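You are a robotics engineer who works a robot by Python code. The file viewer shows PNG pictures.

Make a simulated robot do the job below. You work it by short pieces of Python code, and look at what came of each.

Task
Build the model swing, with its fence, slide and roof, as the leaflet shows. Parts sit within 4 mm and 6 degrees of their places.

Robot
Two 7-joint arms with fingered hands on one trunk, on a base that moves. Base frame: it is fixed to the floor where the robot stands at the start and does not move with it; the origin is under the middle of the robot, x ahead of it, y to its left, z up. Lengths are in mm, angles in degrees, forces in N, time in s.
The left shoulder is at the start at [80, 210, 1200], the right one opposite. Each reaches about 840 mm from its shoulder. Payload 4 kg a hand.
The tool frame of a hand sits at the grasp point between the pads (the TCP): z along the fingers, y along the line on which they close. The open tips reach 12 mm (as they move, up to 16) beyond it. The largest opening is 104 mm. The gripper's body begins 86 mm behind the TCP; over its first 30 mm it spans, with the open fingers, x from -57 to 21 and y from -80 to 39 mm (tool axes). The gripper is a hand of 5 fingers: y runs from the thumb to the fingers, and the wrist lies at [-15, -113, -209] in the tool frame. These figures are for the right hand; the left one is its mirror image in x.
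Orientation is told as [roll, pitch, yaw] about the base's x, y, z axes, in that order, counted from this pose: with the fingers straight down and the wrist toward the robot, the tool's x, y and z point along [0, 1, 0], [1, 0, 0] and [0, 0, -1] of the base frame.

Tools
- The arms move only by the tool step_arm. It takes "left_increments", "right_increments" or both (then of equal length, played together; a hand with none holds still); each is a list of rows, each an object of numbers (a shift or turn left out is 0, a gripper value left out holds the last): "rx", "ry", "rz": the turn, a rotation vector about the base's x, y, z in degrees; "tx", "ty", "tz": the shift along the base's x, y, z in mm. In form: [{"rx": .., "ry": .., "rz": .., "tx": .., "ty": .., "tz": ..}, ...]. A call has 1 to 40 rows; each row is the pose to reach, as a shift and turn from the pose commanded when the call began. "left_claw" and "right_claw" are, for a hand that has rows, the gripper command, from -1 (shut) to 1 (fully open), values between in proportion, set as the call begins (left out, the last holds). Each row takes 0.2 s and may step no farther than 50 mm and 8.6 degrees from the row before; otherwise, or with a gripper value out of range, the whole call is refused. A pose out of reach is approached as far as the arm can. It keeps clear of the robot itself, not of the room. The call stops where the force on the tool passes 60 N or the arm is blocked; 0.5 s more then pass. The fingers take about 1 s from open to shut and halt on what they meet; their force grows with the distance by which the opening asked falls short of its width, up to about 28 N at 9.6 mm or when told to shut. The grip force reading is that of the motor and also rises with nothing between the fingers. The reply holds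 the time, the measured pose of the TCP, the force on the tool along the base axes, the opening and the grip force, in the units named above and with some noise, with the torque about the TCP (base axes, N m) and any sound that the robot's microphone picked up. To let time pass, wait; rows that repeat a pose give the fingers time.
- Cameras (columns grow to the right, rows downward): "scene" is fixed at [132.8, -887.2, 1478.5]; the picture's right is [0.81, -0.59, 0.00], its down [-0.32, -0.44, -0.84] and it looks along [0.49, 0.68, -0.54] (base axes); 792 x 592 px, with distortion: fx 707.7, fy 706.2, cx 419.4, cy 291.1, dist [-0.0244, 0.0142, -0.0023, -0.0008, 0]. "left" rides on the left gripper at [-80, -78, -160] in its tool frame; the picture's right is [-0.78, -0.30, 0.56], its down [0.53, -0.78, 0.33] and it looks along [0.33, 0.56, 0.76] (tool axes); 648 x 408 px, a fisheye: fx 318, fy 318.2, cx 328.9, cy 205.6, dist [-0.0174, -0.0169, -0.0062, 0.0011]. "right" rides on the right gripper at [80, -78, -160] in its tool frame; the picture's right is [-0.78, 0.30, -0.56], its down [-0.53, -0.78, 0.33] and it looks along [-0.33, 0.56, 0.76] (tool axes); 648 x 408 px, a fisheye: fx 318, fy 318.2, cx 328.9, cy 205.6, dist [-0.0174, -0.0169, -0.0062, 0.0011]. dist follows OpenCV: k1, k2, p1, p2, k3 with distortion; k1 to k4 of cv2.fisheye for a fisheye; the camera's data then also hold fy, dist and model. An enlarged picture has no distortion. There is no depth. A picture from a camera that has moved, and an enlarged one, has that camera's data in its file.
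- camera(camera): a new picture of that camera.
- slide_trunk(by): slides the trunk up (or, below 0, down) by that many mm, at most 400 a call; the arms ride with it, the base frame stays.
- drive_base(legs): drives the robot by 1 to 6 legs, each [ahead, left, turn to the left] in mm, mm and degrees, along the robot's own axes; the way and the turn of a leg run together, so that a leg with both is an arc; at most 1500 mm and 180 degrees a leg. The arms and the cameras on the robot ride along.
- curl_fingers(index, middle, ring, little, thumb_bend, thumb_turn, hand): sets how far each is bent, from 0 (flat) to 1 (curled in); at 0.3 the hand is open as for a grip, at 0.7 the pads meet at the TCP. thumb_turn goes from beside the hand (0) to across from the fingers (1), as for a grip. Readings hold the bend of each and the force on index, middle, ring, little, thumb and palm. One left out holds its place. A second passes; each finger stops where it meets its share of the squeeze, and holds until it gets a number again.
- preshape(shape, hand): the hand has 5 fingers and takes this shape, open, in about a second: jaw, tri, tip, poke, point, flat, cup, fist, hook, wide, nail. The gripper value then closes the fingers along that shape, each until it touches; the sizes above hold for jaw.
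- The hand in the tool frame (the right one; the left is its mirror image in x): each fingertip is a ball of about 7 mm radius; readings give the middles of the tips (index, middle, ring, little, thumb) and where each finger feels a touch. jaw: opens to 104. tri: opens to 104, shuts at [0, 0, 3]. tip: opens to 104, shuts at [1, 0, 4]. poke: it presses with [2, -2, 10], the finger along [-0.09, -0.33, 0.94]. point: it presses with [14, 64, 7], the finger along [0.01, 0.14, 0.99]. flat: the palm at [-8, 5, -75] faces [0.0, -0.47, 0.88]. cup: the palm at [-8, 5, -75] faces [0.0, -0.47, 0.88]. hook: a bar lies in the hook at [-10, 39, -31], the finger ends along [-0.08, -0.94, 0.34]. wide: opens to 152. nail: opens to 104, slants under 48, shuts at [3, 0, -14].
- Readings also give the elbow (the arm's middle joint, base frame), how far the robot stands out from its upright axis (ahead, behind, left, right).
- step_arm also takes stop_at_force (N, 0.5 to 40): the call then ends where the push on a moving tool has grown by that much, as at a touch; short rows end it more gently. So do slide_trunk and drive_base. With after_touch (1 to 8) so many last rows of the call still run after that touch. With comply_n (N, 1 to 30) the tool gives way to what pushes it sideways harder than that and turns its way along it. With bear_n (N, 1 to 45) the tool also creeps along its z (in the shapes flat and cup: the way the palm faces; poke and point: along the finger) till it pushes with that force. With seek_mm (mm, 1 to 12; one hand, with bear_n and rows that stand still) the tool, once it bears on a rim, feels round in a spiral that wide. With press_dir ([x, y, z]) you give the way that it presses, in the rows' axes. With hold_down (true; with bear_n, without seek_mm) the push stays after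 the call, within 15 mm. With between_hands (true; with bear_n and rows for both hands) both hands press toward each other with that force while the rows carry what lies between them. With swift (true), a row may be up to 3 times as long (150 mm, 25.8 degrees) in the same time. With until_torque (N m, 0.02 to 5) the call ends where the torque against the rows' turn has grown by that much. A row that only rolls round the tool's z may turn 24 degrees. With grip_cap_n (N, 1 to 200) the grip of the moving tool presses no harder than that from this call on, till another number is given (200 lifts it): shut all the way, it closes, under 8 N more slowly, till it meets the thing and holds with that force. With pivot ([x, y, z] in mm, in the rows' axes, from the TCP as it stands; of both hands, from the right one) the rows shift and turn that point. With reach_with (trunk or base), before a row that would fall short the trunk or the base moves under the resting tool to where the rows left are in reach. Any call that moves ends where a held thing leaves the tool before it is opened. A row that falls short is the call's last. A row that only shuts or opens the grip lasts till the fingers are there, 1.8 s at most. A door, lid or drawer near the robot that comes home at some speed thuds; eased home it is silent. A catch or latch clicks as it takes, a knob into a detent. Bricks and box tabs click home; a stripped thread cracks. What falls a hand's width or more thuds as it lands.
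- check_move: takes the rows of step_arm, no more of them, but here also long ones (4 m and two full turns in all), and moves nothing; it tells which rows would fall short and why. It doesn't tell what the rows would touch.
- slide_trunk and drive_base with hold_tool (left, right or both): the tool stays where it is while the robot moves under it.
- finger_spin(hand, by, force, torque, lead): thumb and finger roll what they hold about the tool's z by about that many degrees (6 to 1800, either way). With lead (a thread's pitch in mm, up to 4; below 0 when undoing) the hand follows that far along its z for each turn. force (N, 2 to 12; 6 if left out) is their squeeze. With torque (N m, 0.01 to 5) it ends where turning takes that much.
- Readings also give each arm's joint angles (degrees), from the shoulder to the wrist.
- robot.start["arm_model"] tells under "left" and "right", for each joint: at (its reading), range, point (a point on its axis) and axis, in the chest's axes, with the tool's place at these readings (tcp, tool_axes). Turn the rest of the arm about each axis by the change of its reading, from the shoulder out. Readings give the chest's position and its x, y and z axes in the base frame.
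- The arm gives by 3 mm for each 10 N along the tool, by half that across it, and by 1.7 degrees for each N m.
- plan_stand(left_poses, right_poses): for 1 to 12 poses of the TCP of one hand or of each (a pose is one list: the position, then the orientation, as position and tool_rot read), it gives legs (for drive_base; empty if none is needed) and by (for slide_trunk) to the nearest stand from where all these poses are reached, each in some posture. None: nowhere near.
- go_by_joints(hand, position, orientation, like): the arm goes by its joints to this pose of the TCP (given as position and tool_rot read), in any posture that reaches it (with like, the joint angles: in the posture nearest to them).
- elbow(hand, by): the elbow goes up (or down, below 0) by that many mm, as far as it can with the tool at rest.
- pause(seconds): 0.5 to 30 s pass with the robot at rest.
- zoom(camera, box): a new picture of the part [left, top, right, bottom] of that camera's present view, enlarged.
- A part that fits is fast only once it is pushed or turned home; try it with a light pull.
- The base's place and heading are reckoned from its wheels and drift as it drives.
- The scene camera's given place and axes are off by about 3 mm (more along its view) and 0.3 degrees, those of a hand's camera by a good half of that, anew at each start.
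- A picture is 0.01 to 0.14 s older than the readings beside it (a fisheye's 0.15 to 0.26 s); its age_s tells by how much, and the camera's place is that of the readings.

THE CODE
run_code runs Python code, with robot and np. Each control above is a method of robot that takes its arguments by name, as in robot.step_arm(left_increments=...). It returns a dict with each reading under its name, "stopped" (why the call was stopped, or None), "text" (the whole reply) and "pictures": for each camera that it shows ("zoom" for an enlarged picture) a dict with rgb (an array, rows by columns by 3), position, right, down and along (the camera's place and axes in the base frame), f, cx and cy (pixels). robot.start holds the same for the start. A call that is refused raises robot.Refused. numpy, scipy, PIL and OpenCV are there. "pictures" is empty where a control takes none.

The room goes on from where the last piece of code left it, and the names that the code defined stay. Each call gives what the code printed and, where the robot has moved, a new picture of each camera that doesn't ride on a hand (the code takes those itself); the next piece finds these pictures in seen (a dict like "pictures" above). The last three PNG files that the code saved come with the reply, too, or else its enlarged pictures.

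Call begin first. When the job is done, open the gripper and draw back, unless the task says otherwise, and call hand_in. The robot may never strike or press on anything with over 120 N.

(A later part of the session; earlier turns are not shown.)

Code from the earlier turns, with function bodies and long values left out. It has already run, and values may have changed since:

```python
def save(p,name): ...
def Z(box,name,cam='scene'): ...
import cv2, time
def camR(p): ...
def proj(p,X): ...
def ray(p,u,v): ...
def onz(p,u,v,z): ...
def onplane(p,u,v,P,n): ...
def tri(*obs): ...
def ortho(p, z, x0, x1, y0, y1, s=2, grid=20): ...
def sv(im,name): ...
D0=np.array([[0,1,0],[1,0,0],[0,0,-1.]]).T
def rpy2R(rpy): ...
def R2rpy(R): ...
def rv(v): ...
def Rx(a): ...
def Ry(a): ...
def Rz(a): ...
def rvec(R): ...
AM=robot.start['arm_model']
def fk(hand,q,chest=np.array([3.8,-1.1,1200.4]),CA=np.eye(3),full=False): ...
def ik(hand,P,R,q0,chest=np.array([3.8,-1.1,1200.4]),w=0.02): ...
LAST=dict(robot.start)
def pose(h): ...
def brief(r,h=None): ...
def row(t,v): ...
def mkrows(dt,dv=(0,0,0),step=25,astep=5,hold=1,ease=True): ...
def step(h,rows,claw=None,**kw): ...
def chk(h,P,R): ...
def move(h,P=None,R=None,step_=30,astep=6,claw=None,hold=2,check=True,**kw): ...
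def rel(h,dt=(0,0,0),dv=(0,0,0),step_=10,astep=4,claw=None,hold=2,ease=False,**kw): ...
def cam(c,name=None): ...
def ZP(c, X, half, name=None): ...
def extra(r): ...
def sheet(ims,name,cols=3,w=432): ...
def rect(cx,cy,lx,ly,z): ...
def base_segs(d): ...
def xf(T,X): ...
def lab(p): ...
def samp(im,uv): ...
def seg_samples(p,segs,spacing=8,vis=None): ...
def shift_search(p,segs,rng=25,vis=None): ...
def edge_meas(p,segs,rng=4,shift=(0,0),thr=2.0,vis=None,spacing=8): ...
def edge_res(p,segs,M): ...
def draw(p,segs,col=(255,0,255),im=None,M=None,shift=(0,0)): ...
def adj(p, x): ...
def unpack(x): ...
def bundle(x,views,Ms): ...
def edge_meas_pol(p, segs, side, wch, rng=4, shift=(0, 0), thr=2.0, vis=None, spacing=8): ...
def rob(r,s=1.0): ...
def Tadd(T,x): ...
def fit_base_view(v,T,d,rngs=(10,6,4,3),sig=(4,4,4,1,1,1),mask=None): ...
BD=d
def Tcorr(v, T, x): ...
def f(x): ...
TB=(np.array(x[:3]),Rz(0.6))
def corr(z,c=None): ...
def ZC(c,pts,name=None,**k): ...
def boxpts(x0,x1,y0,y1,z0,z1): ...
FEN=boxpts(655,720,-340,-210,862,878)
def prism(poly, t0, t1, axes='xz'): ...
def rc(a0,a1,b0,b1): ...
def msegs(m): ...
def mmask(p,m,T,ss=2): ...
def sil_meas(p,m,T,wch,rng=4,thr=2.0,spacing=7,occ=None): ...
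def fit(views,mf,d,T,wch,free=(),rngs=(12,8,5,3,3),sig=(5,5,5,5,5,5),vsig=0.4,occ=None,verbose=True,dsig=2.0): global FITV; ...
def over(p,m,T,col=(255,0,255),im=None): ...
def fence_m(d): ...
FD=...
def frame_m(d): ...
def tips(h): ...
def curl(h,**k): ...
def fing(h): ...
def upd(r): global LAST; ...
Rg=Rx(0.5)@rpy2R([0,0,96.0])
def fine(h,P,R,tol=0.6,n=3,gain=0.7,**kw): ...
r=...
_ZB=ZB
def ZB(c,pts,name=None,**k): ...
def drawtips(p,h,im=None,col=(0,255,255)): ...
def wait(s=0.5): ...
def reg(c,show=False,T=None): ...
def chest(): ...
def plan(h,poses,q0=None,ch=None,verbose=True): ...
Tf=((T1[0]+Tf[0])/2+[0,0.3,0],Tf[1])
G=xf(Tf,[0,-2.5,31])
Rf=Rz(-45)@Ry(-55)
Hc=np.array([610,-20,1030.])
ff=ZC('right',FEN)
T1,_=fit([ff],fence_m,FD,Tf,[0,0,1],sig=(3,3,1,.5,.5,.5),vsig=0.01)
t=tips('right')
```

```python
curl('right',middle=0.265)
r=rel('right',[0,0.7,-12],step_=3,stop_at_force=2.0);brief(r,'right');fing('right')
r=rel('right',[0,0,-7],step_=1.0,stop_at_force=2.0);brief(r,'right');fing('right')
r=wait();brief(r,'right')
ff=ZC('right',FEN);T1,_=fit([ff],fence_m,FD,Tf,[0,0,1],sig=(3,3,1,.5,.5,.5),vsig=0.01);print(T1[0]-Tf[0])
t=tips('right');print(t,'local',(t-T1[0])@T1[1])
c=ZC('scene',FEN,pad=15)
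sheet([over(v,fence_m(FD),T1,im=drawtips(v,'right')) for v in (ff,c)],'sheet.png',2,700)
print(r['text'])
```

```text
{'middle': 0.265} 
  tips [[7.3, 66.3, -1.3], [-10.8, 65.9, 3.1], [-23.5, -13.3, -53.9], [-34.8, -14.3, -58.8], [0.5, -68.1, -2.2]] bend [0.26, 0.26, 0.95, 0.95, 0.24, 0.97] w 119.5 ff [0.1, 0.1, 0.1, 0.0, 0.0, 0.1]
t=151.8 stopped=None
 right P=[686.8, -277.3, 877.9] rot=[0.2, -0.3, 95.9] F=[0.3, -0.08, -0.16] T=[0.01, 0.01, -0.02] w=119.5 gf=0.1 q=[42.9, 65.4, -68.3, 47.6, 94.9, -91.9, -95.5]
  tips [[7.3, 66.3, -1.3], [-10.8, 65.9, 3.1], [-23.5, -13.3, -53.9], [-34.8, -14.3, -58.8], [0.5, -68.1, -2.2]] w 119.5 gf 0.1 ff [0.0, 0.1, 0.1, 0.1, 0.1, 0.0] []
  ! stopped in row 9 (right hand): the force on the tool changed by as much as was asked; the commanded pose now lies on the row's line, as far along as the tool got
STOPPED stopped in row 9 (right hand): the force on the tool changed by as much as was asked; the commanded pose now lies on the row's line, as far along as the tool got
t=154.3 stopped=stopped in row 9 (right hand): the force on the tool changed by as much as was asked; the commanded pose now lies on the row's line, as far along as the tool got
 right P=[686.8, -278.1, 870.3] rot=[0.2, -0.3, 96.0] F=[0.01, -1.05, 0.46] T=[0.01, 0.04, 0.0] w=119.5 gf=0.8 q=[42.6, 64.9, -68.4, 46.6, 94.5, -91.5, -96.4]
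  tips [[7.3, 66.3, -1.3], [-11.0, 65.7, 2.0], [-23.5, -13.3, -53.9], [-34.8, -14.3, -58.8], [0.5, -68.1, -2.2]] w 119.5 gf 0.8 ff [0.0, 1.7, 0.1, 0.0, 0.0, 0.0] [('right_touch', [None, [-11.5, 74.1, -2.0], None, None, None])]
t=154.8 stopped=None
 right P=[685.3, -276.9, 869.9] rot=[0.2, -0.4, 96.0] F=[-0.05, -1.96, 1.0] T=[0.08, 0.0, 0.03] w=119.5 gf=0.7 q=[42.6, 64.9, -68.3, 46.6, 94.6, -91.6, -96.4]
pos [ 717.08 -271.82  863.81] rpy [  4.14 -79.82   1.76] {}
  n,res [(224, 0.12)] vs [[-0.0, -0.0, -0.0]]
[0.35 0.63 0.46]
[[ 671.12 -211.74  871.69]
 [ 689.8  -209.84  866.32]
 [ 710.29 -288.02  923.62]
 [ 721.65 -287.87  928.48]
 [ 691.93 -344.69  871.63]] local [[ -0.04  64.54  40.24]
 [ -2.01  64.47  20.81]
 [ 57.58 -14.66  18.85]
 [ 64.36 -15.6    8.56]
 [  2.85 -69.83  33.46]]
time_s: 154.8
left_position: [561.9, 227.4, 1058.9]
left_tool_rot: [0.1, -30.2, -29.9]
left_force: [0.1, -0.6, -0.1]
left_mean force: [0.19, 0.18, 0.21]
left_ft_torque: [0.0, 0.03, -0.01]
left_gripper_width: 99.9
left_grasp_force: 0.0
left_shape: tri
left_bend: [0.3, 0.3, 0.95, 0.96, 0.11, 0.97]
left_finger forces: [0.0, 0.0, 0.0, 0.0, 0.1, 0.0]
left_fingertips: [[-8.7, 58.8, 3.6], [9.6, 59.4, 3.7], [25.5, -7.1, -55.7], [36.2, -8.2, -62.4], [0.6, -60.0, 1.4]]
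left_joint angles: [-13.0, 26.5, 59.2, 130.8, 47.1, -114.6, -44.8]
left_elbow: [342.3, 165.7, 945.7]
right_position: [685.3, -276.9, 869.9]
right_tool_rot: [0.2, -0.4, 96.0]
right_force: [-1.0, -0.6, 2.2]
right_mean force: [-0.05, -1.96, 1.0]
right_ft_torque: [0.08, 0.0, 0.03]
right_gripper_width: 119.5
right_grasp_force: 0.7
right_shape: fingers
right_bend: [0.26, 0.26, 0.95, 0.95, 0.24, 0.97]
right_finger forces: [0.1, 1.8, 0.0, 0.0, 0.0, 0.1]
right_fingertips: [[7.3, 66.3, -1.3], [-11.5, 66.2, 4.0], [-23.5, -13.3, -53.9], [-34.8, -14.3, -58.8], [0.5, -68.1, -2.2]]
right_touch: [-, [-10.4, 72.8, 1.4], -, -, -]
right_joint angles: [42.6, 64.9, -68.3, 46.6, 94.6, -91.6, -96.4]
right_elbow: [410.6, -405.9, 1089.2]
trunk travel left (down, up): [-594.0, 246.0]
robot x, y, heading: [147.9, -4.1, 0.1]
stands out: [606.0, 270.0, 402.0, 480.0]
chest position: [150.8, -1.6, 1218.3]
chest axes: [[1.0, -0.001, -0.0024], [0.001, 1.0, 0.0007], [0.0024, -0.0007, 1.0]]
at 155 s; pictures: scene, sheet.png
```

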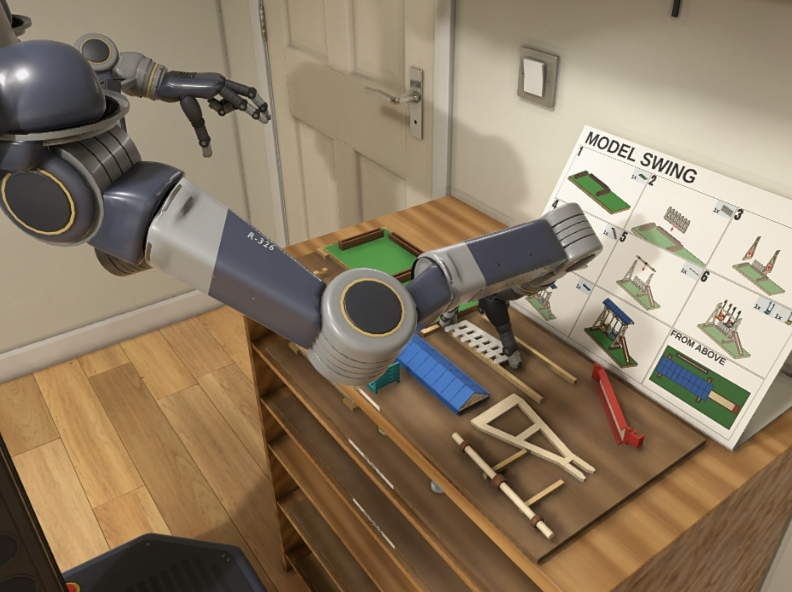

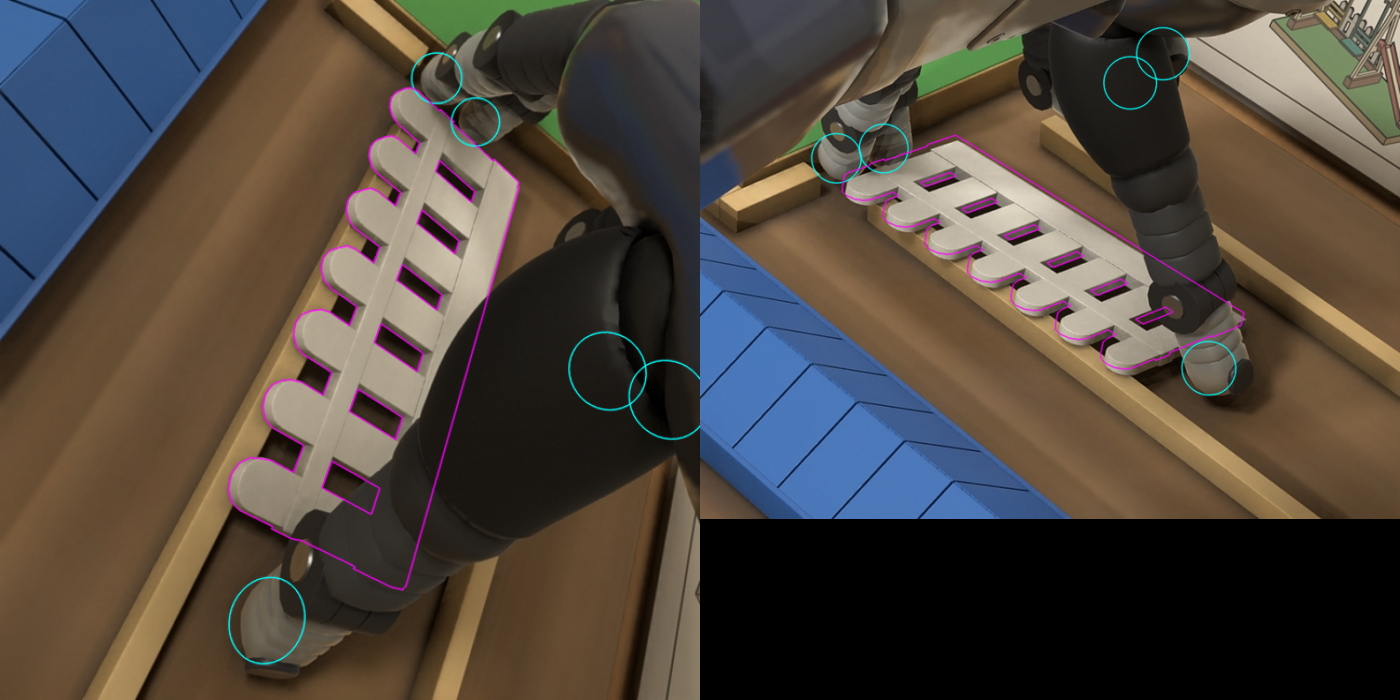

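```python
r=rel('right',[0.5,-1.5,1.5],step_=1.5,grip_cap_n=6);brief(r,'right');fing('right')
r=curl('right',index=0.40,middle=0.40,thumb_bend=0.40);fing('right')
r=wait();brief(r,'right');fing('right')
ff=ZC('right',FEN);T1,_=fit([ff],fence_m,FD,Tf,[0,0,1],sig=(3,3,1,1,1,1),vsig=0.01);print(T1[0]-Tf[0])
t=tips('right');print(t,'local',(t-T1[0])@T1[1])
c=ZC('scene',FEN,pad=15)
sheet([over(v,fence_m(FD),T1,im=drawtips(v,'right')) for v in (ff,c)],'sheet.png',2,700)
```

```text
t=156.0 stopped=None
 right P=[687.8, -279.5, 872.3] rot=[0.2, -0.3, 95.9] F=[-0.17, 0.06, -0.12] T=[-0.02, -0.06, 0.02] w=115.0 gf=0.1 q=[42.5, 65.1, -68.2, 46.4, 94.6, -91.7, -96.5]
  tips [[5.9, 60.9, 1.9], [-11.8, 66.3, 2.9], [-23.5, -13.3, -53.9], [-34.8, -14.3, -58.8], [0.5, -68.1, -2.2]] w 115.0 gf 0.1 ff [0.0, 0.0, 0.1, 0.0, 0.1, 0.0] []
{'index': 0.4, 'middle': 0.4, 'thumb_bend': 0.4} 
  tips [[6.8, 58.3, 2.8], [-11.2, 54.5, 3.5], [-23.5, -13.3, -53.9], [-34.8, -14.3, -58.8], [0.2, -67.3, -0.8]] bend [0.3, 0.34, 0.95, 0.95, 0.21, 0.97] w 110.5 ff [0.2, 1.5, 0.0, 0.0, 0.6, 0.0]
  tips [[6.8, 58.3, 2.8], [-11.2, 54.5, 3.5], [-23.5, -13.3, -53.9], [-34.8, -14.3, -58.8], [0.2, -67.3, -0.8]] w 110.5 gf 1.5 ff [0.2, 1.5, 0.0, 0.0, 0.6, 0.0] [('right_touch', [None, [-10.1, 53.2, 9.2], None, None, [1.0, -61.3, 3.5]])]
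t=158.0 stopped=None
 right P=[688.0, -278.9, 872.8] rot=[0.2, -0.4, 96.0] F=[-0.23, 0.67, 1.39] T=[0.01, 0.02, -0.01] w=111.1 gf=0.8 q=[42.5, 65.2, -68.1, 46.3, 94.7, -91.8, -96.6]
  tips [[6.8, 58.3, 2.8], [-11.2, 54.5, 3.5], [-23.5, -13.3, -53.9], [-34.8, -14.3, -58.8], [1.2, -67.9, -1.9]] w 111.1 gf 0.8 ff [0.2, 1.3, 0.0, 0.1, 0.3, 0.1] [('right_touch', [None, [-10.3, 54.5, 10.1], None, None, [1.3, -61.4, 1.2]])]
pos [ 718.42 -271.99  863.66] rpy [  3.94 -80.16   1.39] {}
  n,res [(35, 1.83)] vs [[-0.0, -0.0, -0.0]]
[1.68 0.47 0.3 ]
[[ 675.13 -221.61  870.43]
 [ 693.43 -223.51  869.64]
 [ 712.99 -290.02  926.52]
 [ 724.35 -289.87  931.38]
 [ 693.91 -346.56  874.23]] local [[ -0.51  54.21  38.96]
 [  1.83  50.64  21.05]
 [ 60.94 -16.72  17.72]
 [ 67.66 -17.56   7.39]
 [  5.92 -71.88  32.75]]
at 158 s; pictures: scene, sheet.png
```

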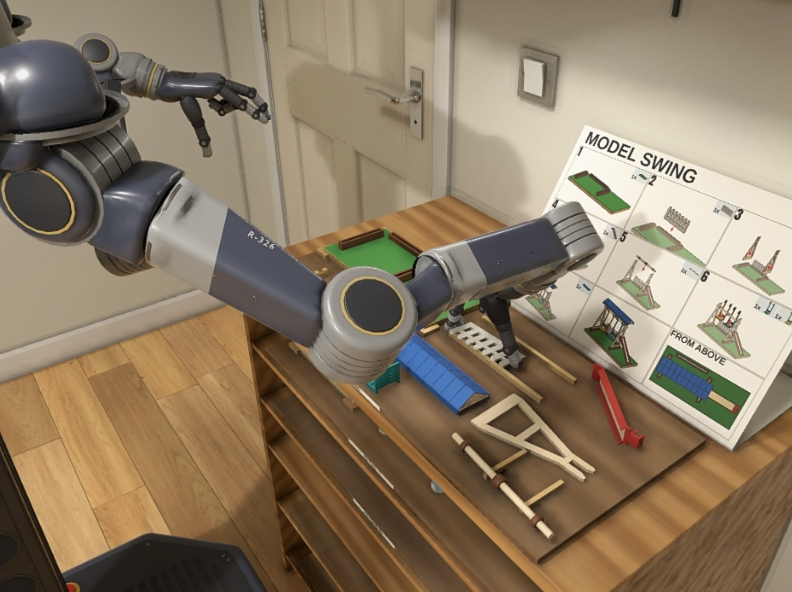

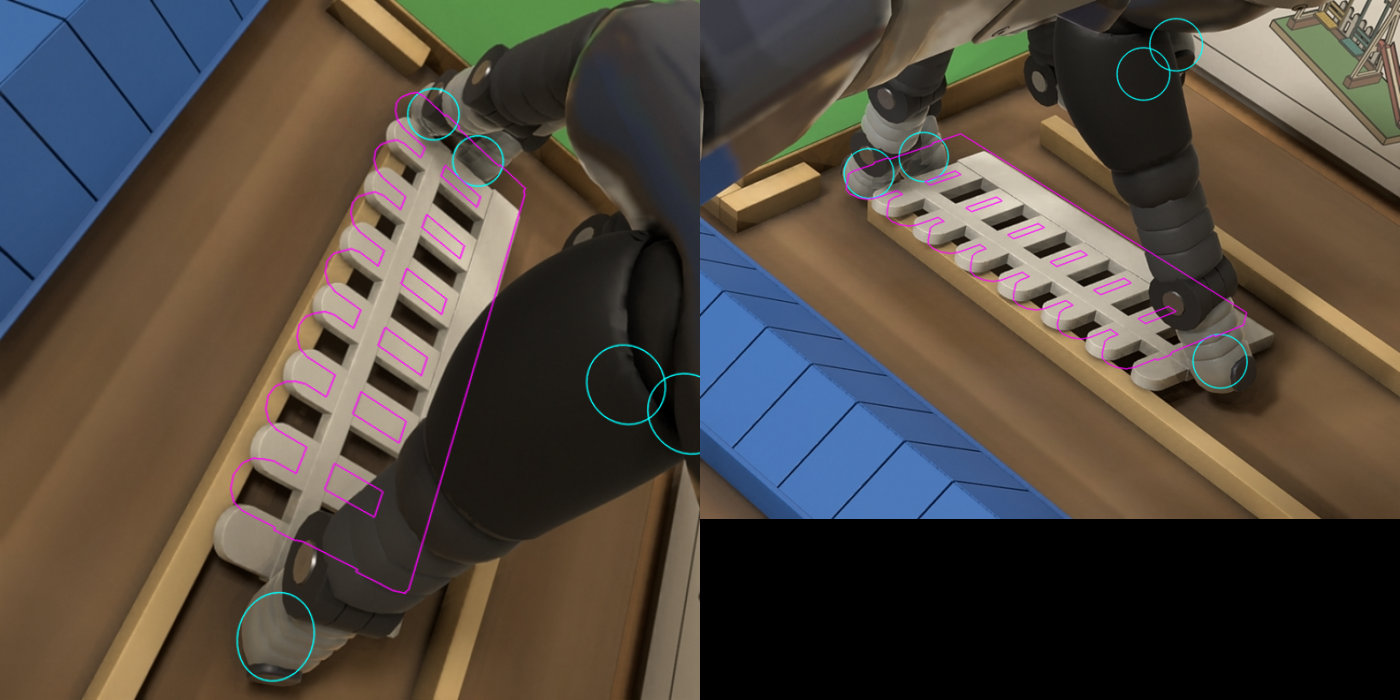

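```python
T1,_=fit([ff,c],fence_m,FD,(Tf[0]+[4,-11,0],Tf[1]),[0,0,1],rngs=(20,12,8,5,3,3),sig=(5,5,3,5,5,5),vsig=0.5);print(T1[0]-Tf[0])
sheet([over(v,fence_m(FD),T1,im=drawtips(v,'right')) for v in FITV],'sheet.png',2,700)
r=wait(1);brief(r,'right');fing('right')
t=tips('right');print(t,'local',(t-T1[0])@T1[1])
```

```text
pos [ 719.57 -281.26  863.14] rpy [  6.47 -80.04  -0.87] {}
  n,res [(221, 0.17), (211, 0.17)] vs [[0.0, -0.6, -0.7], [-0.0, 0.6, 0.7]]
[ 2.83 -8.81 -0.21]
t=159.0 stopped=None
 right P=[688.0, -279.0, 872.8] rot=[0.2, -0.4, 95.9] F=[-0.02, 0.66, 0.89] T=[0.1, -0.01, 0.0] w=111.4 gf=0.1 q=[42.5, 65.2, -68.1, 46.2, 94.7, -91.8, -96.6]
  tips [[6.8, 58.3, 2.8], [-11.2, 54.5, 3.5], [-23.5, -13.3, -53.9], [-34.8, -14.3, -58.8], [-0.4, -66.9, -1.4]] w 111.4 gf 0.1 ff [0.2, 1.2, 0.1, 0.0, 0.2, 0.0] [('right_touch', [None, [-9.9, 54.6, 12.2], None, None, None])]
[[ 675.23 -221.69  870.43]
 [ 693.52 -223.62  869.64]
 [ 712.97 -290.17  926.52]
 [ 724.33 -290.03  931.38]
 [ 695.28 -345.51  873.73]] local [[ -0.65  63.68  38.89]
 [  1.74  59.99  21.01]
 [ 61.31  -7.    18.24]
 [ 68.05  -7.86   7.92]
 [  6.4  -61.41  31.91]]
at 159 s; pictures: scene, sheet.png
```

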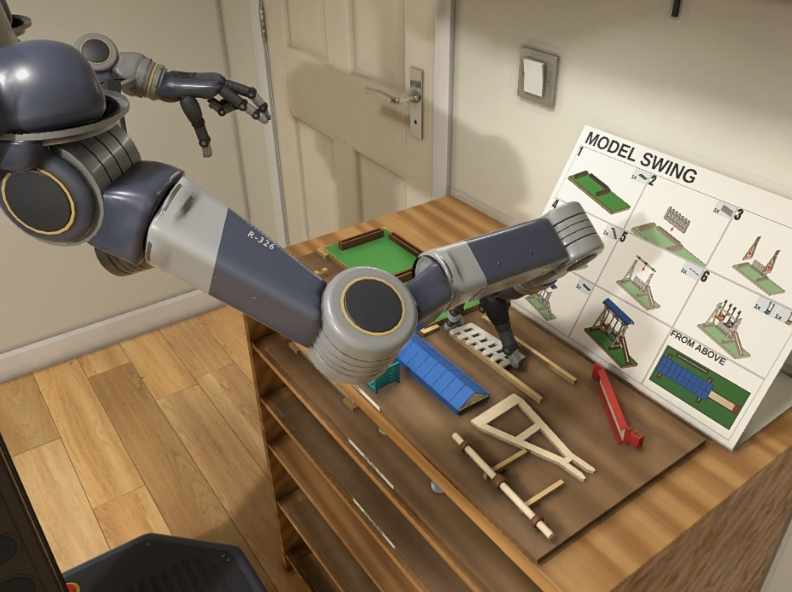

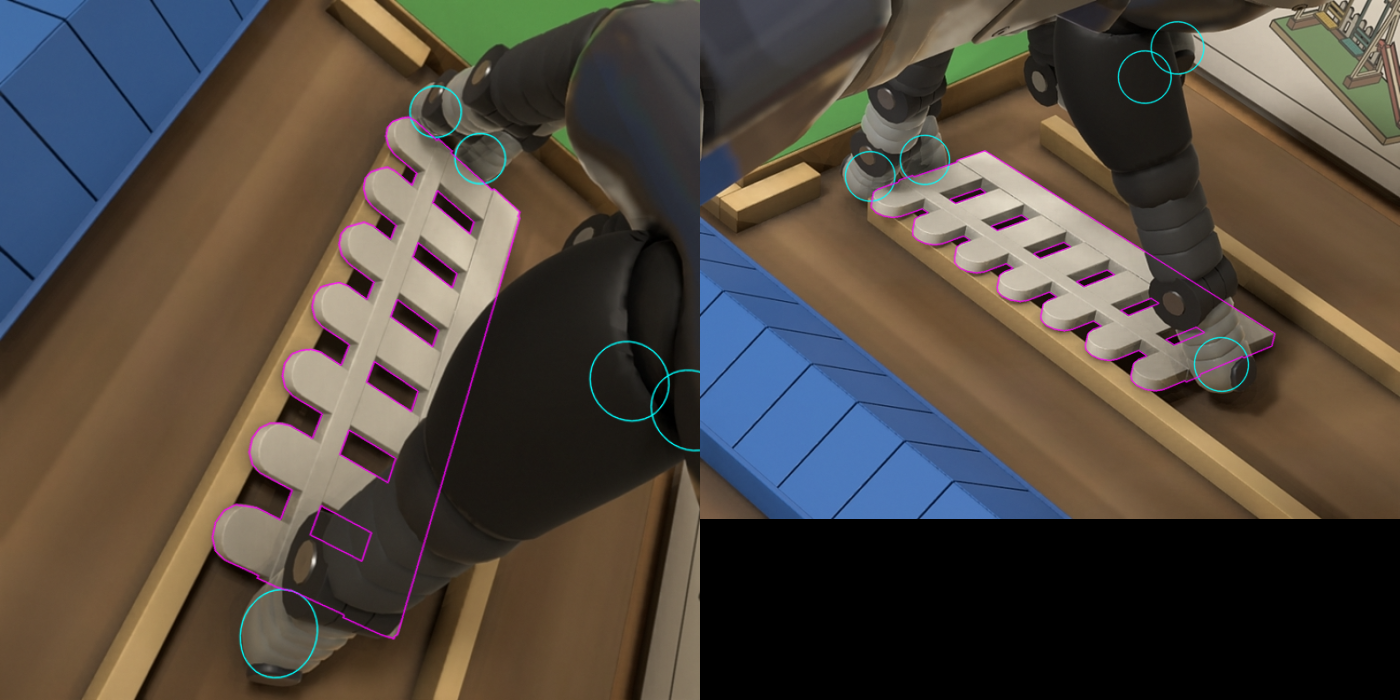

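```python
r=rel('right',[0,0,-0.7],[1.5,0,0],step_=1,astep=0.5,grip_cap_n=12,stop_at_force=4);brief(r,'right');fing('right')
r=curl('right',index=0.42,middle=0.42,thumb_bend=0.42);fing('right')
r=wait(1);brief(r,'right');fing('right')
ff=ZC('right',FEN);c=ZC('scene',FEN,pad=15)
T1,_=fit([ff,c],fence_m,FD,T1,[0,0,1],rngs=(20,12,8,5,3,3),sig=(5,5,3,5,5,5),vsig=0.5)
sheet([over(v,fence_m(FD),T1,im=drawtips(v,'right')) for v in FITV],'sheet.png',2,700)
t=tips('right');print(t,'local',(t-T1[0])@T1[1])
```

```text
t=160.5 stopped=None
 right P=[687.9, -280.5, 872.6] rot=[-0.1, -1.9, 96.0] F=[-0.04, 0.28, 0.86] T=[0.02, 0.0, 0.03] w=116.1 gf=1.2 q=[42.5, 64.9, -67.5, 45.2, 95.4, -92.2, -97.9]
  tips [[7.7, 61.5, 1.8], [-11.7, 52.5, 5.2], [-23.5, -13.3, -53.9], [-34.8, -14.3, -58.8], [-1.0, -68.8, -1.9]] w 116.1 gf 1.2 ff [0.0, 1.3, 0.0, 0.0, 1.0, 0.1] [('right_touch', [None, [-9.1, 51.7, 9.0], None, None, [0.3, -63.2, 0.3]])]
{'index': 0.42, 'middle': 0.42, 'thumb_bend': 0.42} 
  tips [[6.6, 61.4, 2.0], [-11.1, 52.0, 5.4], [-23.5, -13.3, -53.9], [-34.8, -14.3, -58.8], [0.6, -69.0, -2.6]] bend [0.29, 0.36, 0.95, 0.95, 0.01, 0.97] w 113.6 ff [0.1, 3.9, 0.0, 0.1, 4.5, 0.0]
  tips [[6.6, 61.4, 2.0], [-11.1, 52.0, 5.4], [-23.5, -13.3, -53.9], [-34.8, -14.3, -58.8], [0.6, -69.0, -2.6]] w 113.6 gf 4.2 ff [0.1, 3.9, 0.0, 0.1, 4.5, 0.0] [('right_touch', [None, [-10.9, 45.7, 5.3], None, None, [1.0, -63.1, 0.9]])]
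t=162.5 stopped=None
 right P=[688.0, -280.5, 873.0] rot=[-0.1, -1.6, 96.0] F=[0.15, -0.35, 2.32] T=[-0.12, -0.01, 0.01] w=113.8 gf=4.2 q=[42.5, 64.9, -67.6, 45.3, 95.3, -92.1, -97.8]
  tips [[6.6, 61.4, 2.0], [-11.1, 52.0, 5.4], [-23.5, -13.3, -53.9], [-34.8, -14.3, -58.8], [0.6, -69.0, -2.6]] w 113.8 gf 4.2 ff [0.0, 4.0, 0.0, 0.0, 4.6, 0.1] [('right_touch', [None, [-11.0, 47.1, 4.7], None, None, [0.8, -63.0, 1.1]])]
pos [ 719.57 -283.58  863.61] rpy [  5.39 -79.94  -0.57] {}
  n,res [(222, 0.16), (216, 0.19)] vs [[-0.1, -0.7, -0.9], [0.1, 0.7, 0.9]]
[[ 675.02 -220.09  872.7 ]
 [ 693.6  -227.49  869.07]
 [ 712.82 -292.77  926.55]
 [ 724.17 -292.72  931.44]
 [ 694.62 -349.23  873.67]] local [[  1.06  67.08  39.96]
 [  0.75  58.11  21.72]
 [ 60.81  -7.58  18.34]
 [ 67.61  -8.38   8.05]
 [  5.66 -63.2   31.75]]
at 163 s; pictures: scene, sheet.png
```

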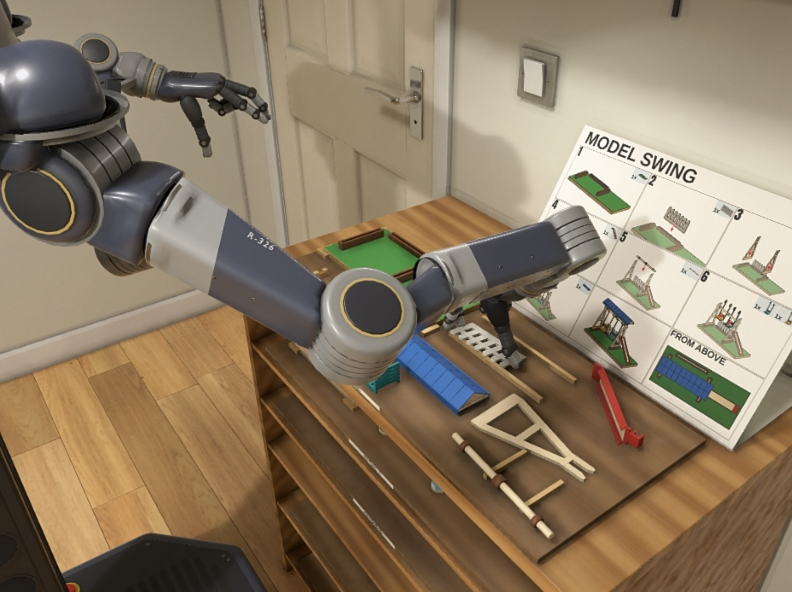

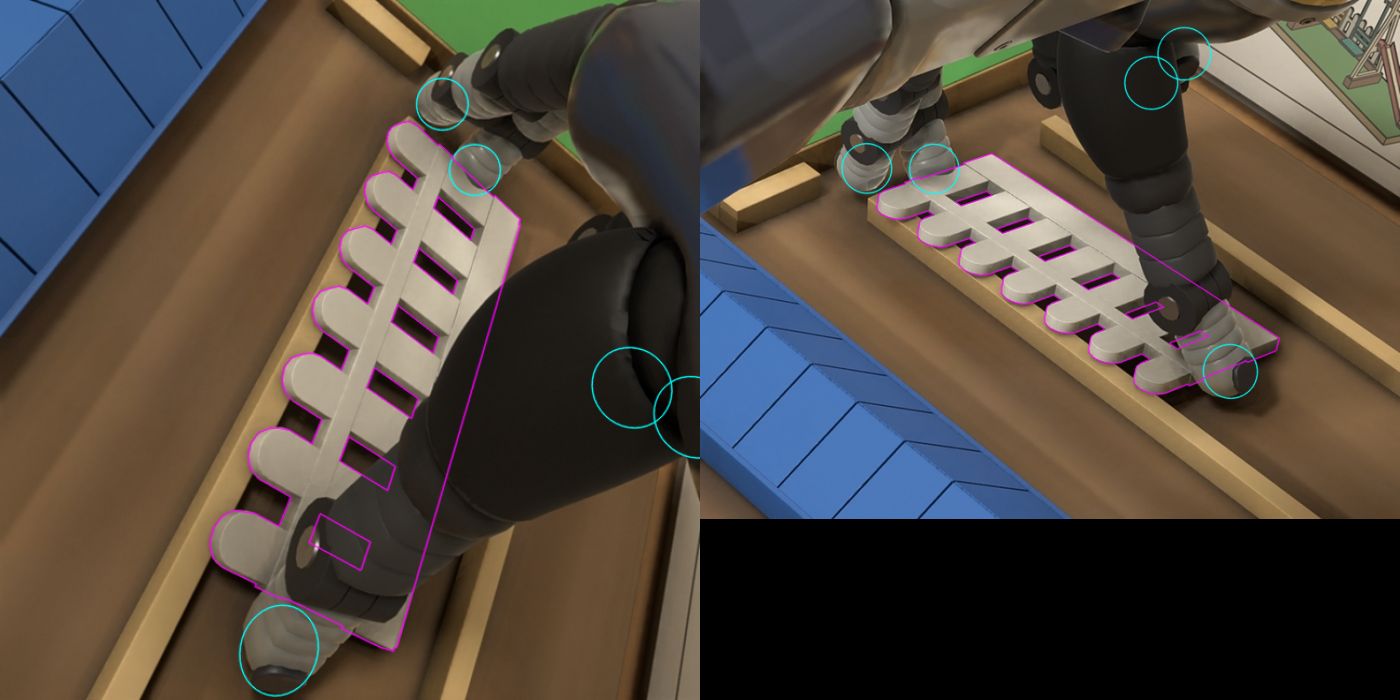

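```python
r=curl('right',index=0.5);fing('right')
r=wait(1);brief(r,'right');fing('right')
```

```text
{'index': 0.5} 
  tips [[6.5, 54.6, 4.1], [-11.2, 50.3, 4.6], [-23.5, -13.3, -53.9], [-34.8, -14.3, -58.8], [0.7, -68.1, -3.2]] bend [0.34, 0.36, 0.95, 0.95, 0.0, 0.97] w 108.1 ff [3.1, 3.0, 0.0, 0.1, 4.4, 0.1]
  tips [[6.5, 54.6, 4.1], [-11.2, 50.3, 4.6], [-23.5, -13.3, -53.9], [-34.8, -14.3, -58.8], [0.7, -68.1, -3.2]] w 108.1 gf 5.0 ff [3.1, 3.0, 0.0, 0.1, 4.4, 0.1] [('right_touch', [[6.7, 49.7, 6.6], [-10.9, 44.4, 5.0], None, None, [0.9, -64.7, 1.5]])]
t=164.5 stopped=None
 right P=[687.7, -277.8, 873.1] rot=[-0.1, -1.7, 96.0] F=[0.37, 2.53, 2.87] T=[-0.12, -0.02, -0.01] w=108.1 gf=5.6 q=[42.5, 64.9, -67.5, 45.6, 95.3, -92.1, -97.5]
  tips [[6.5, 54.6, 4.1], [-11.2, 50.3, 4.6], [-23.5, -13.3, -53.9], [-34.8, -14.3, -58.8], [0.7, -68.1, -3.2]] w 108.1 gf 5.6 ff [3.2, 3.1, 0.0, 0.0, 4.5, 0.0] [('right_touch', [[6.9, 49.8, 6.1], [-11.1, 44.9, 4.4], None, None, [0.6, -64.2, 2.3]])]
at 164 s; pictures: scene
```

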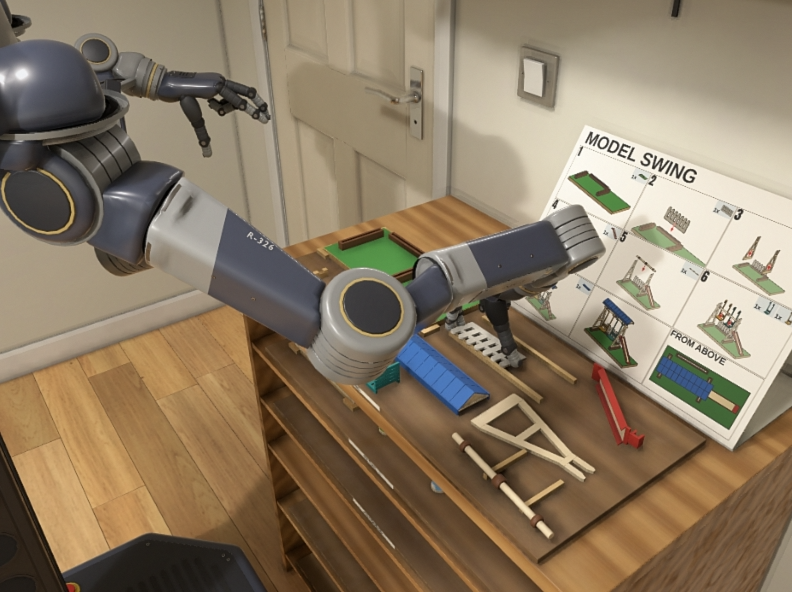

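```python
r=rel('right',[0,0,10],step_=1.5,hold=3);brief(r,'right');fing('right')
r=wait(0.5);brief(r,'right');fing('right')
ff=ZC('right',FEN+[0,-10,8]);c=ZC('scene',FEN,pad=15)
T2,_=fit([ff,c],fence_m,FD,(T1[0]+[0,0,8],T1[1]),[0,0,1],rngs=(20,12,8,5,3,3),sig=(5,5,5,8,8,8),vsig=0.5)
sheet([over(v,fence_m(FD),T2,im=drawtips(v,'right')) for v in FITV],'sheet.png',2,700)
t=tips('right');print(t,'local',(t-T2[0])@T2[1])
```

```text
! stopped in row 8 (right hand): the held thing left the tool; the commanded pose is now the measured one
STOPPED stopped in row 8 (right hand): the held thing left the tool; the commanded pose is now the measured one
t=166.4 stopped=stopped in row 8 (right hand): the held thing left the tool; the commanded pose is now the measured one
 right P=[688.6, -279.8, 881.3] rot=[-0.1, -1.9, 95.9] F=[0.9, 0.6, 0.6] T=[-0.02, -0.03, -0.01] w=86.1 gf=0.7 q=[42.9, 65.4, -67.0, 46.3, 95.4, -92.9, -96.8]
  tips [[6.6, 43.0, 5.9], [-11.1, 41.6, 4.7], [-23.5, -13.3, -53.9], [-34.8, -14.3, -58.8], [2.6, -58.6, 2.4]] w 86.1 gf 0.7 ff [0.8, 0.1, 0.1, 0.0, 0.6, 0.0] [('right_touch', [[8.3, 37.6, 10.0], None, None, None, [4.0, -57.9, 9.1]])]
t=166.9 stopped=None
 right P=[688.7, -279.3, 881.8] rot=[-0.1, -1.8, 95.9] F=[-0.2, 0.77, 1.97] T=[-0.04, 0.01, -0.03] w=79.7 gf=1.2 q=[42.9, 65.4, -67.0, 46.3, 95.4, -92.9, -96.8]
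  tips [[7.3, 39.5, 6.3], [-11.1, 41.6, 4.7], [-23.5, -13.3, -53.9], [-34.8, -14.3, -58.8], [1.3, -54.5, 2.9]] w 79.7 gf 1.2 ff [1.5, 0.0, 0.1, 0.0, 1.4, 0.0] [('right_touch', [[8.0, 35.8, 9.7], None, None, None, [3.4, -54.9, 9.8]])]
pos [ 721.85 -282.53  868.45] rpy [-24.06 -86.16  22.16] {}
  n,res [(141, 0.63), (99, 1.24)] vs [[0.6, -0.3, 0.3], [-0.6, 0.3, -0.3]]
[[ 677.37 -240.58  876.73]
 [ 695.46 -236.65  878.43]
 [ 713.52 -291.8   935.3 ]
 [ 724.87 -291.79  940.18]
 [ 693.   -333.53  877.19]] local [[  6.57  40.26  46.29]
 [  9.48  44.72  28.48]
 [ 65.95 -11.36  12.08]
 [ 71.53 -11.11   1.06]
 [  5.64 -52.12  27.59]]
at 167 s; pictures: scene, sheet.png
```

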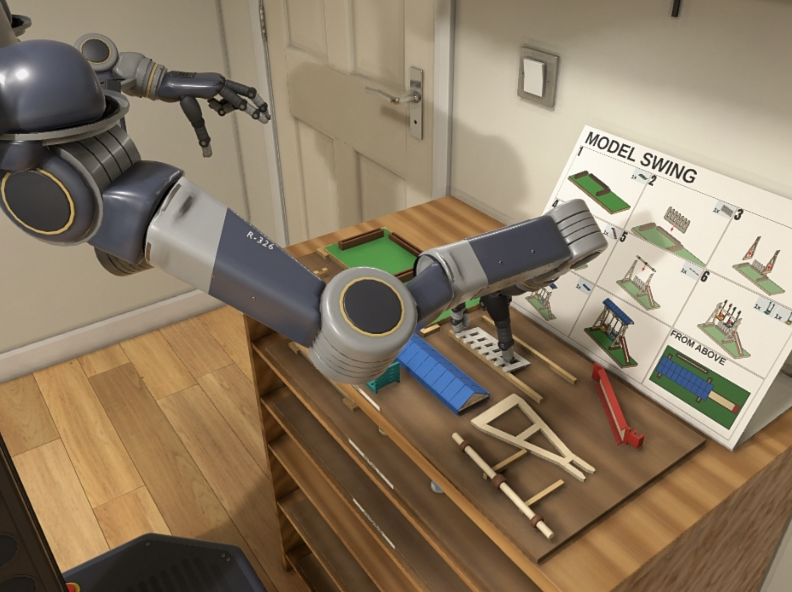

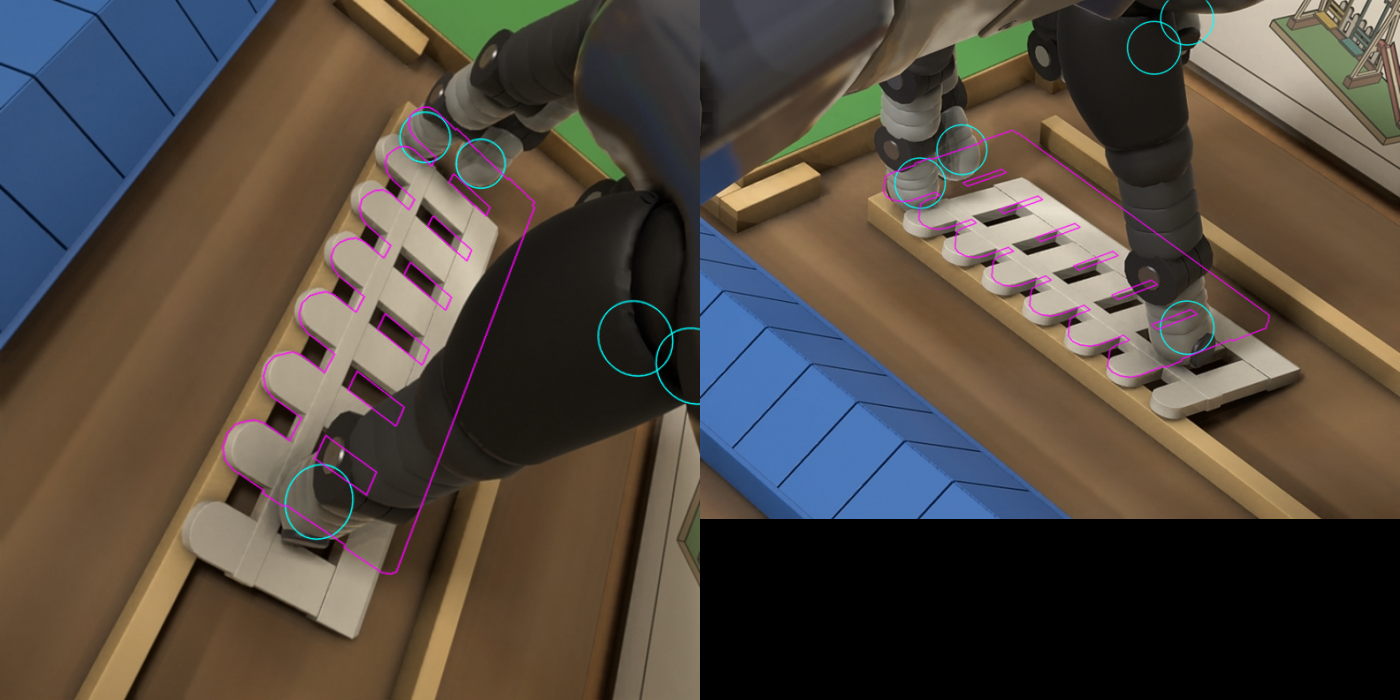

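```python
r=rel('right',[0,0,14],step_=4,hold=1)
r=upd(robot.preshape(shape='wide',hand='right'))
r=rel('right',[0,-15,12],claw=0.62,hold=5);fing('right');wait()
ff=ZC('right',FEN+[0,-20,0]);c=ZC('scene',FEN+[0,-20,0],pad=15)
T2,_=fit([ff,c],fence_m,FD,(T1[0]+[-2,-13,0],Rz(-2)@T1[1]),[0,0,1],rngs=(20,12,8,5,3,3),sig=(5,5,1,5,5,5),vsig=0.5)
sheet([over(v,fence_m(FD),T2,im=drawtips(v,'right')) for v in FITV],'sheet.png',2,700)
print(xf(T2,[[0,55,30],[0,-55,30],[0,55,0],[0,-55,0]]))
```

```text
! stopped in row 3 (right hand): the held thing left the tool; the commanded pose is now the measured one
STOPPED stopped in row 3 (right hand): the held thing left the tool; the commanded pose is now the measured one
  tips [[5.7, 67.8, -2.2], [-11.3, 69.5, -1.2], [-27.4, 69.0, -6.8], [-43.2, 66.1, -25.6], [0.1, -68.6, -4.4]] w 123.2 gf 0.1 ff [0.0, 0.1, 0.0, 0.1, 0.0, 0.0] []
pos [ 716.79 -302.1   862.07] rpy [  0.28 -78.29   0.65] {}
  n,res [(258, 0.13), (252, 0.16)] vs [[0.2, -0.8, -0.3], [-0.2, 0.9, 0.7]]
[[ 686.53 -247.59  868.22]
 [ 688.32 -357.57  868.11]
 [ 715.9  -247.1   862.13]
 [ 717.69 -357.09  862.02]]
at 171 s; pictures: scene, sheet.png
```

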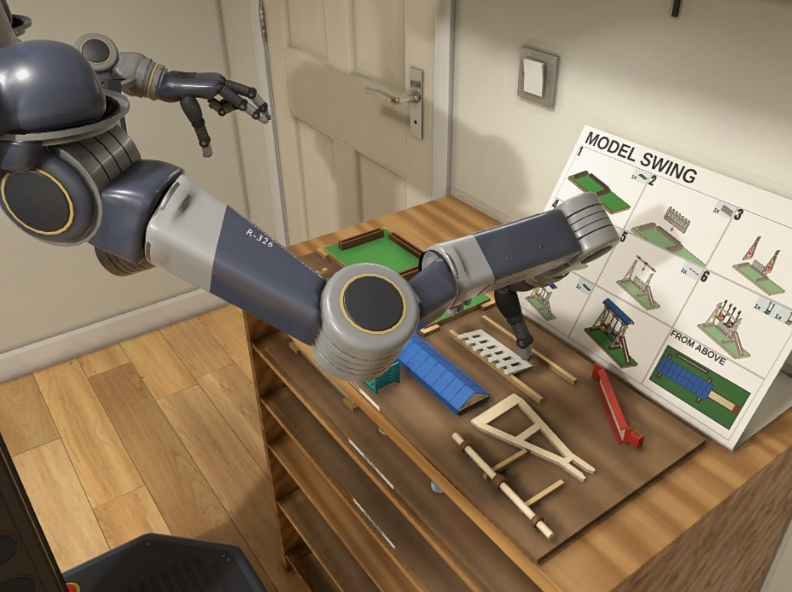

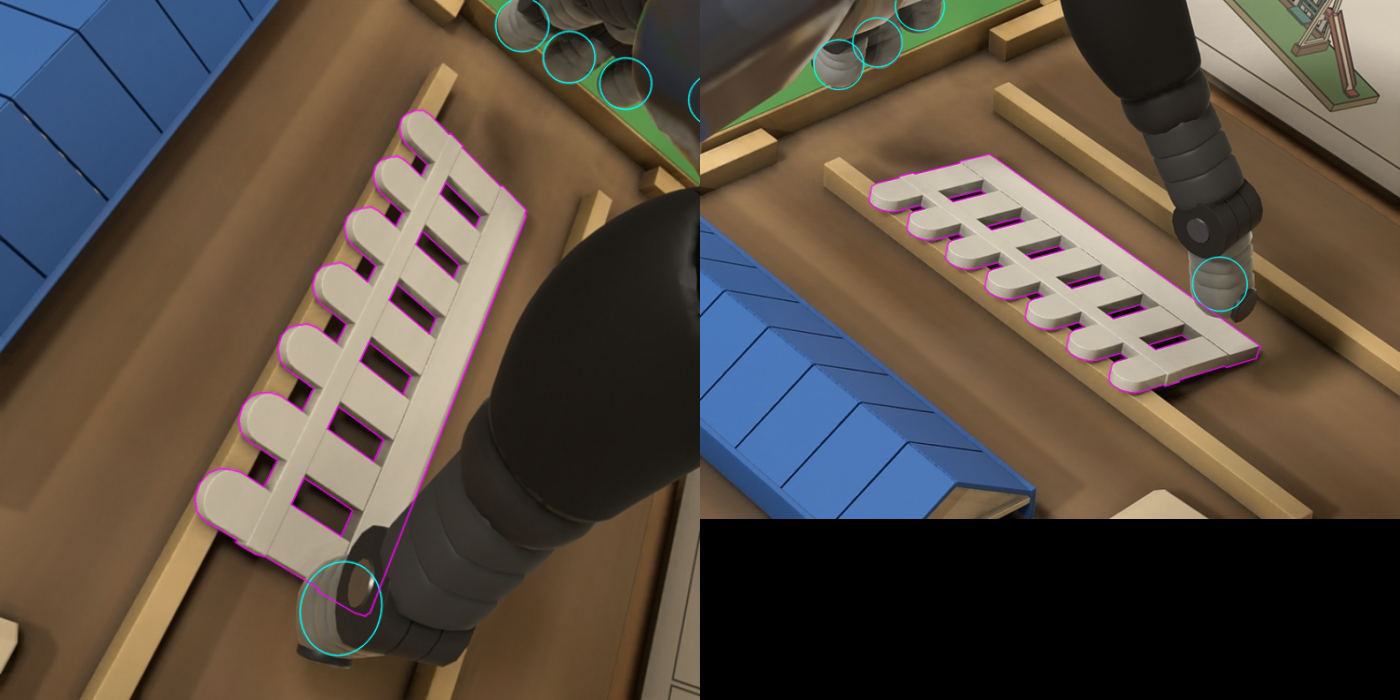

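```python
Tf=T2
G=xf(Tf,[0,0,27]);print(G)
Rg=Rx(0.8)@rpy2R([0,0,91.0])
r=rel('right',claw=0.58,hold=3)
move('right',[G[0],G[1],884],Rg,step_=10);wait();fine('right',[G[0],G[1],884],Rg);wait();fing('right')
t=tips('right');print(t,'local',(t-Tf[0])@Tf[1])
r=rel('right',[0,0,-20],step_=1.0,stop_at_force=2.0);brief(r,'right');fing('right')
r=wait();brief(r,'right');fing('right')
t=tips('right');print(t,'local',(t-Tf[0])@Tf[1])
ff=ZC('right',FEN+[0,-25,0]);c=ZC('scene',FEN+[0,-25,0],pad=15)
sheet([over(v,fence_m(FD),Tf,im=drawtips(v,'right')) for v in (ff,c)],'sheet.png',2,700)
```

```text
[ 690.36 -302.53  867.55]
  at [ 690.1 -302.8  883.9] [ 0.1 -0.8 91. ] err [-0.26 -0.27 -0.1 ]
  tips [[5.7, 66.7, -1.2], [-11.0, 66.9, -1.6], [-26.5, 68.4, -3.8], [-43.2, 66.0, -25.1], [-0.1, -68.5, -3.0]] w 120.9 gf 0.1 ff [0.0, 0.1, 0.1, 0.0, 0.0, 0.0] []
[[ 683.24 -236.23  886.04]
 [ 699.93 -235.75  886.41]
 [ 715.41 -234.01  888.61]
 [ 732.19 -236.41  909.84]
 [ 691.4  -371.32  885.94]] local [[ 16.81  66.42  36.66]
 [ 20.57  66.64  20.38]
 [ 25.86  68.13   5.64]
 [ 50.05  65.47  -6.44]
 [ 18.06 -68.78  30.82]]
  ! stopped in row 20 (right hand): the force on the tool changed by as much as was asked; the commanded pose now lies on the row's line, as far along as the tool got
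STOPPED stopped in row 20 (right hand): the force on the tool changed by as much as was asked; the commanded pose now lies on the row's line, as far along as the tool got
t=180.4 stopped=stopped in row 20 (right hand): the force on the tool changed by as much as was asked; the commanded pose now lies on the row's line, as far along as the tool got
 right P=[689.6, -303.0, 866.3] rot=[0.1, -0.9, 91.0] F=[0.0, 0.4, 0.7] T=[0.05, -0.01, -0.04] w=121.4 gf=0.0 q=[44.4, 64.1, -65.8, 44.5, 92.9, -91.0, -96.3]
  tips [[5.7, 66.7, -1.2], [-11.0, 66.9, -1.6], [-26.5, 68.4, -3.8], [-43.2, 66.0, -25.1], [-0.1, -68.5, -3.0]] w 121.4 gf 0.0 ff [0.0, 0.3, 0.0, 0.0, 0.1, 0.0] [('right_touch', [None, [-7.1, 70.1, 6.4], None, None, None])]
t=181.0 stopped=None
 right P=[689.6, -303.0, 866.4] rot=[0.0, -0.9, 91.0] F=[0.04, 0.01, 0.29] T=[0.02, -0.01, -0.01] w=121.4 gf=0.1 q=[44.4, 64.1, -65.8, 44.5, 92.9, -91.0, -96.3]
  tips [[5.7, 66.7, -1.2], [-11.0, 66.9, -1.6], [-26.5, 68.4, -3.8], [-43.2, 66.0, -25.1], [-0.1, -68.5, -3.0]] w 121.4 gf 0.1 ff [0.1, 0.3, 0.0, 0.0, 0.1, 0.0] [('right_touch', [None, [-7.3, 70.1, 6.5], None, None, None])]
[[ 682.74 -236.44  868.65]
 [ 699.43 -235.95  869.05]
 [ 714.9  -234.22  871.27]
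 [ 731.65 -236.66  892.53]
 [ 690.9  -371.53  868.32]] local [[ -0.32  66.21  33.62]
 [  3.46  66.42  17.35]
 [  8.78  67.91   2.62]
 [ 32.99  65.22  -9.42]
 [  0.7  -68.99  27.74]]
at 181 s; pictures: scene, sheet.png
```

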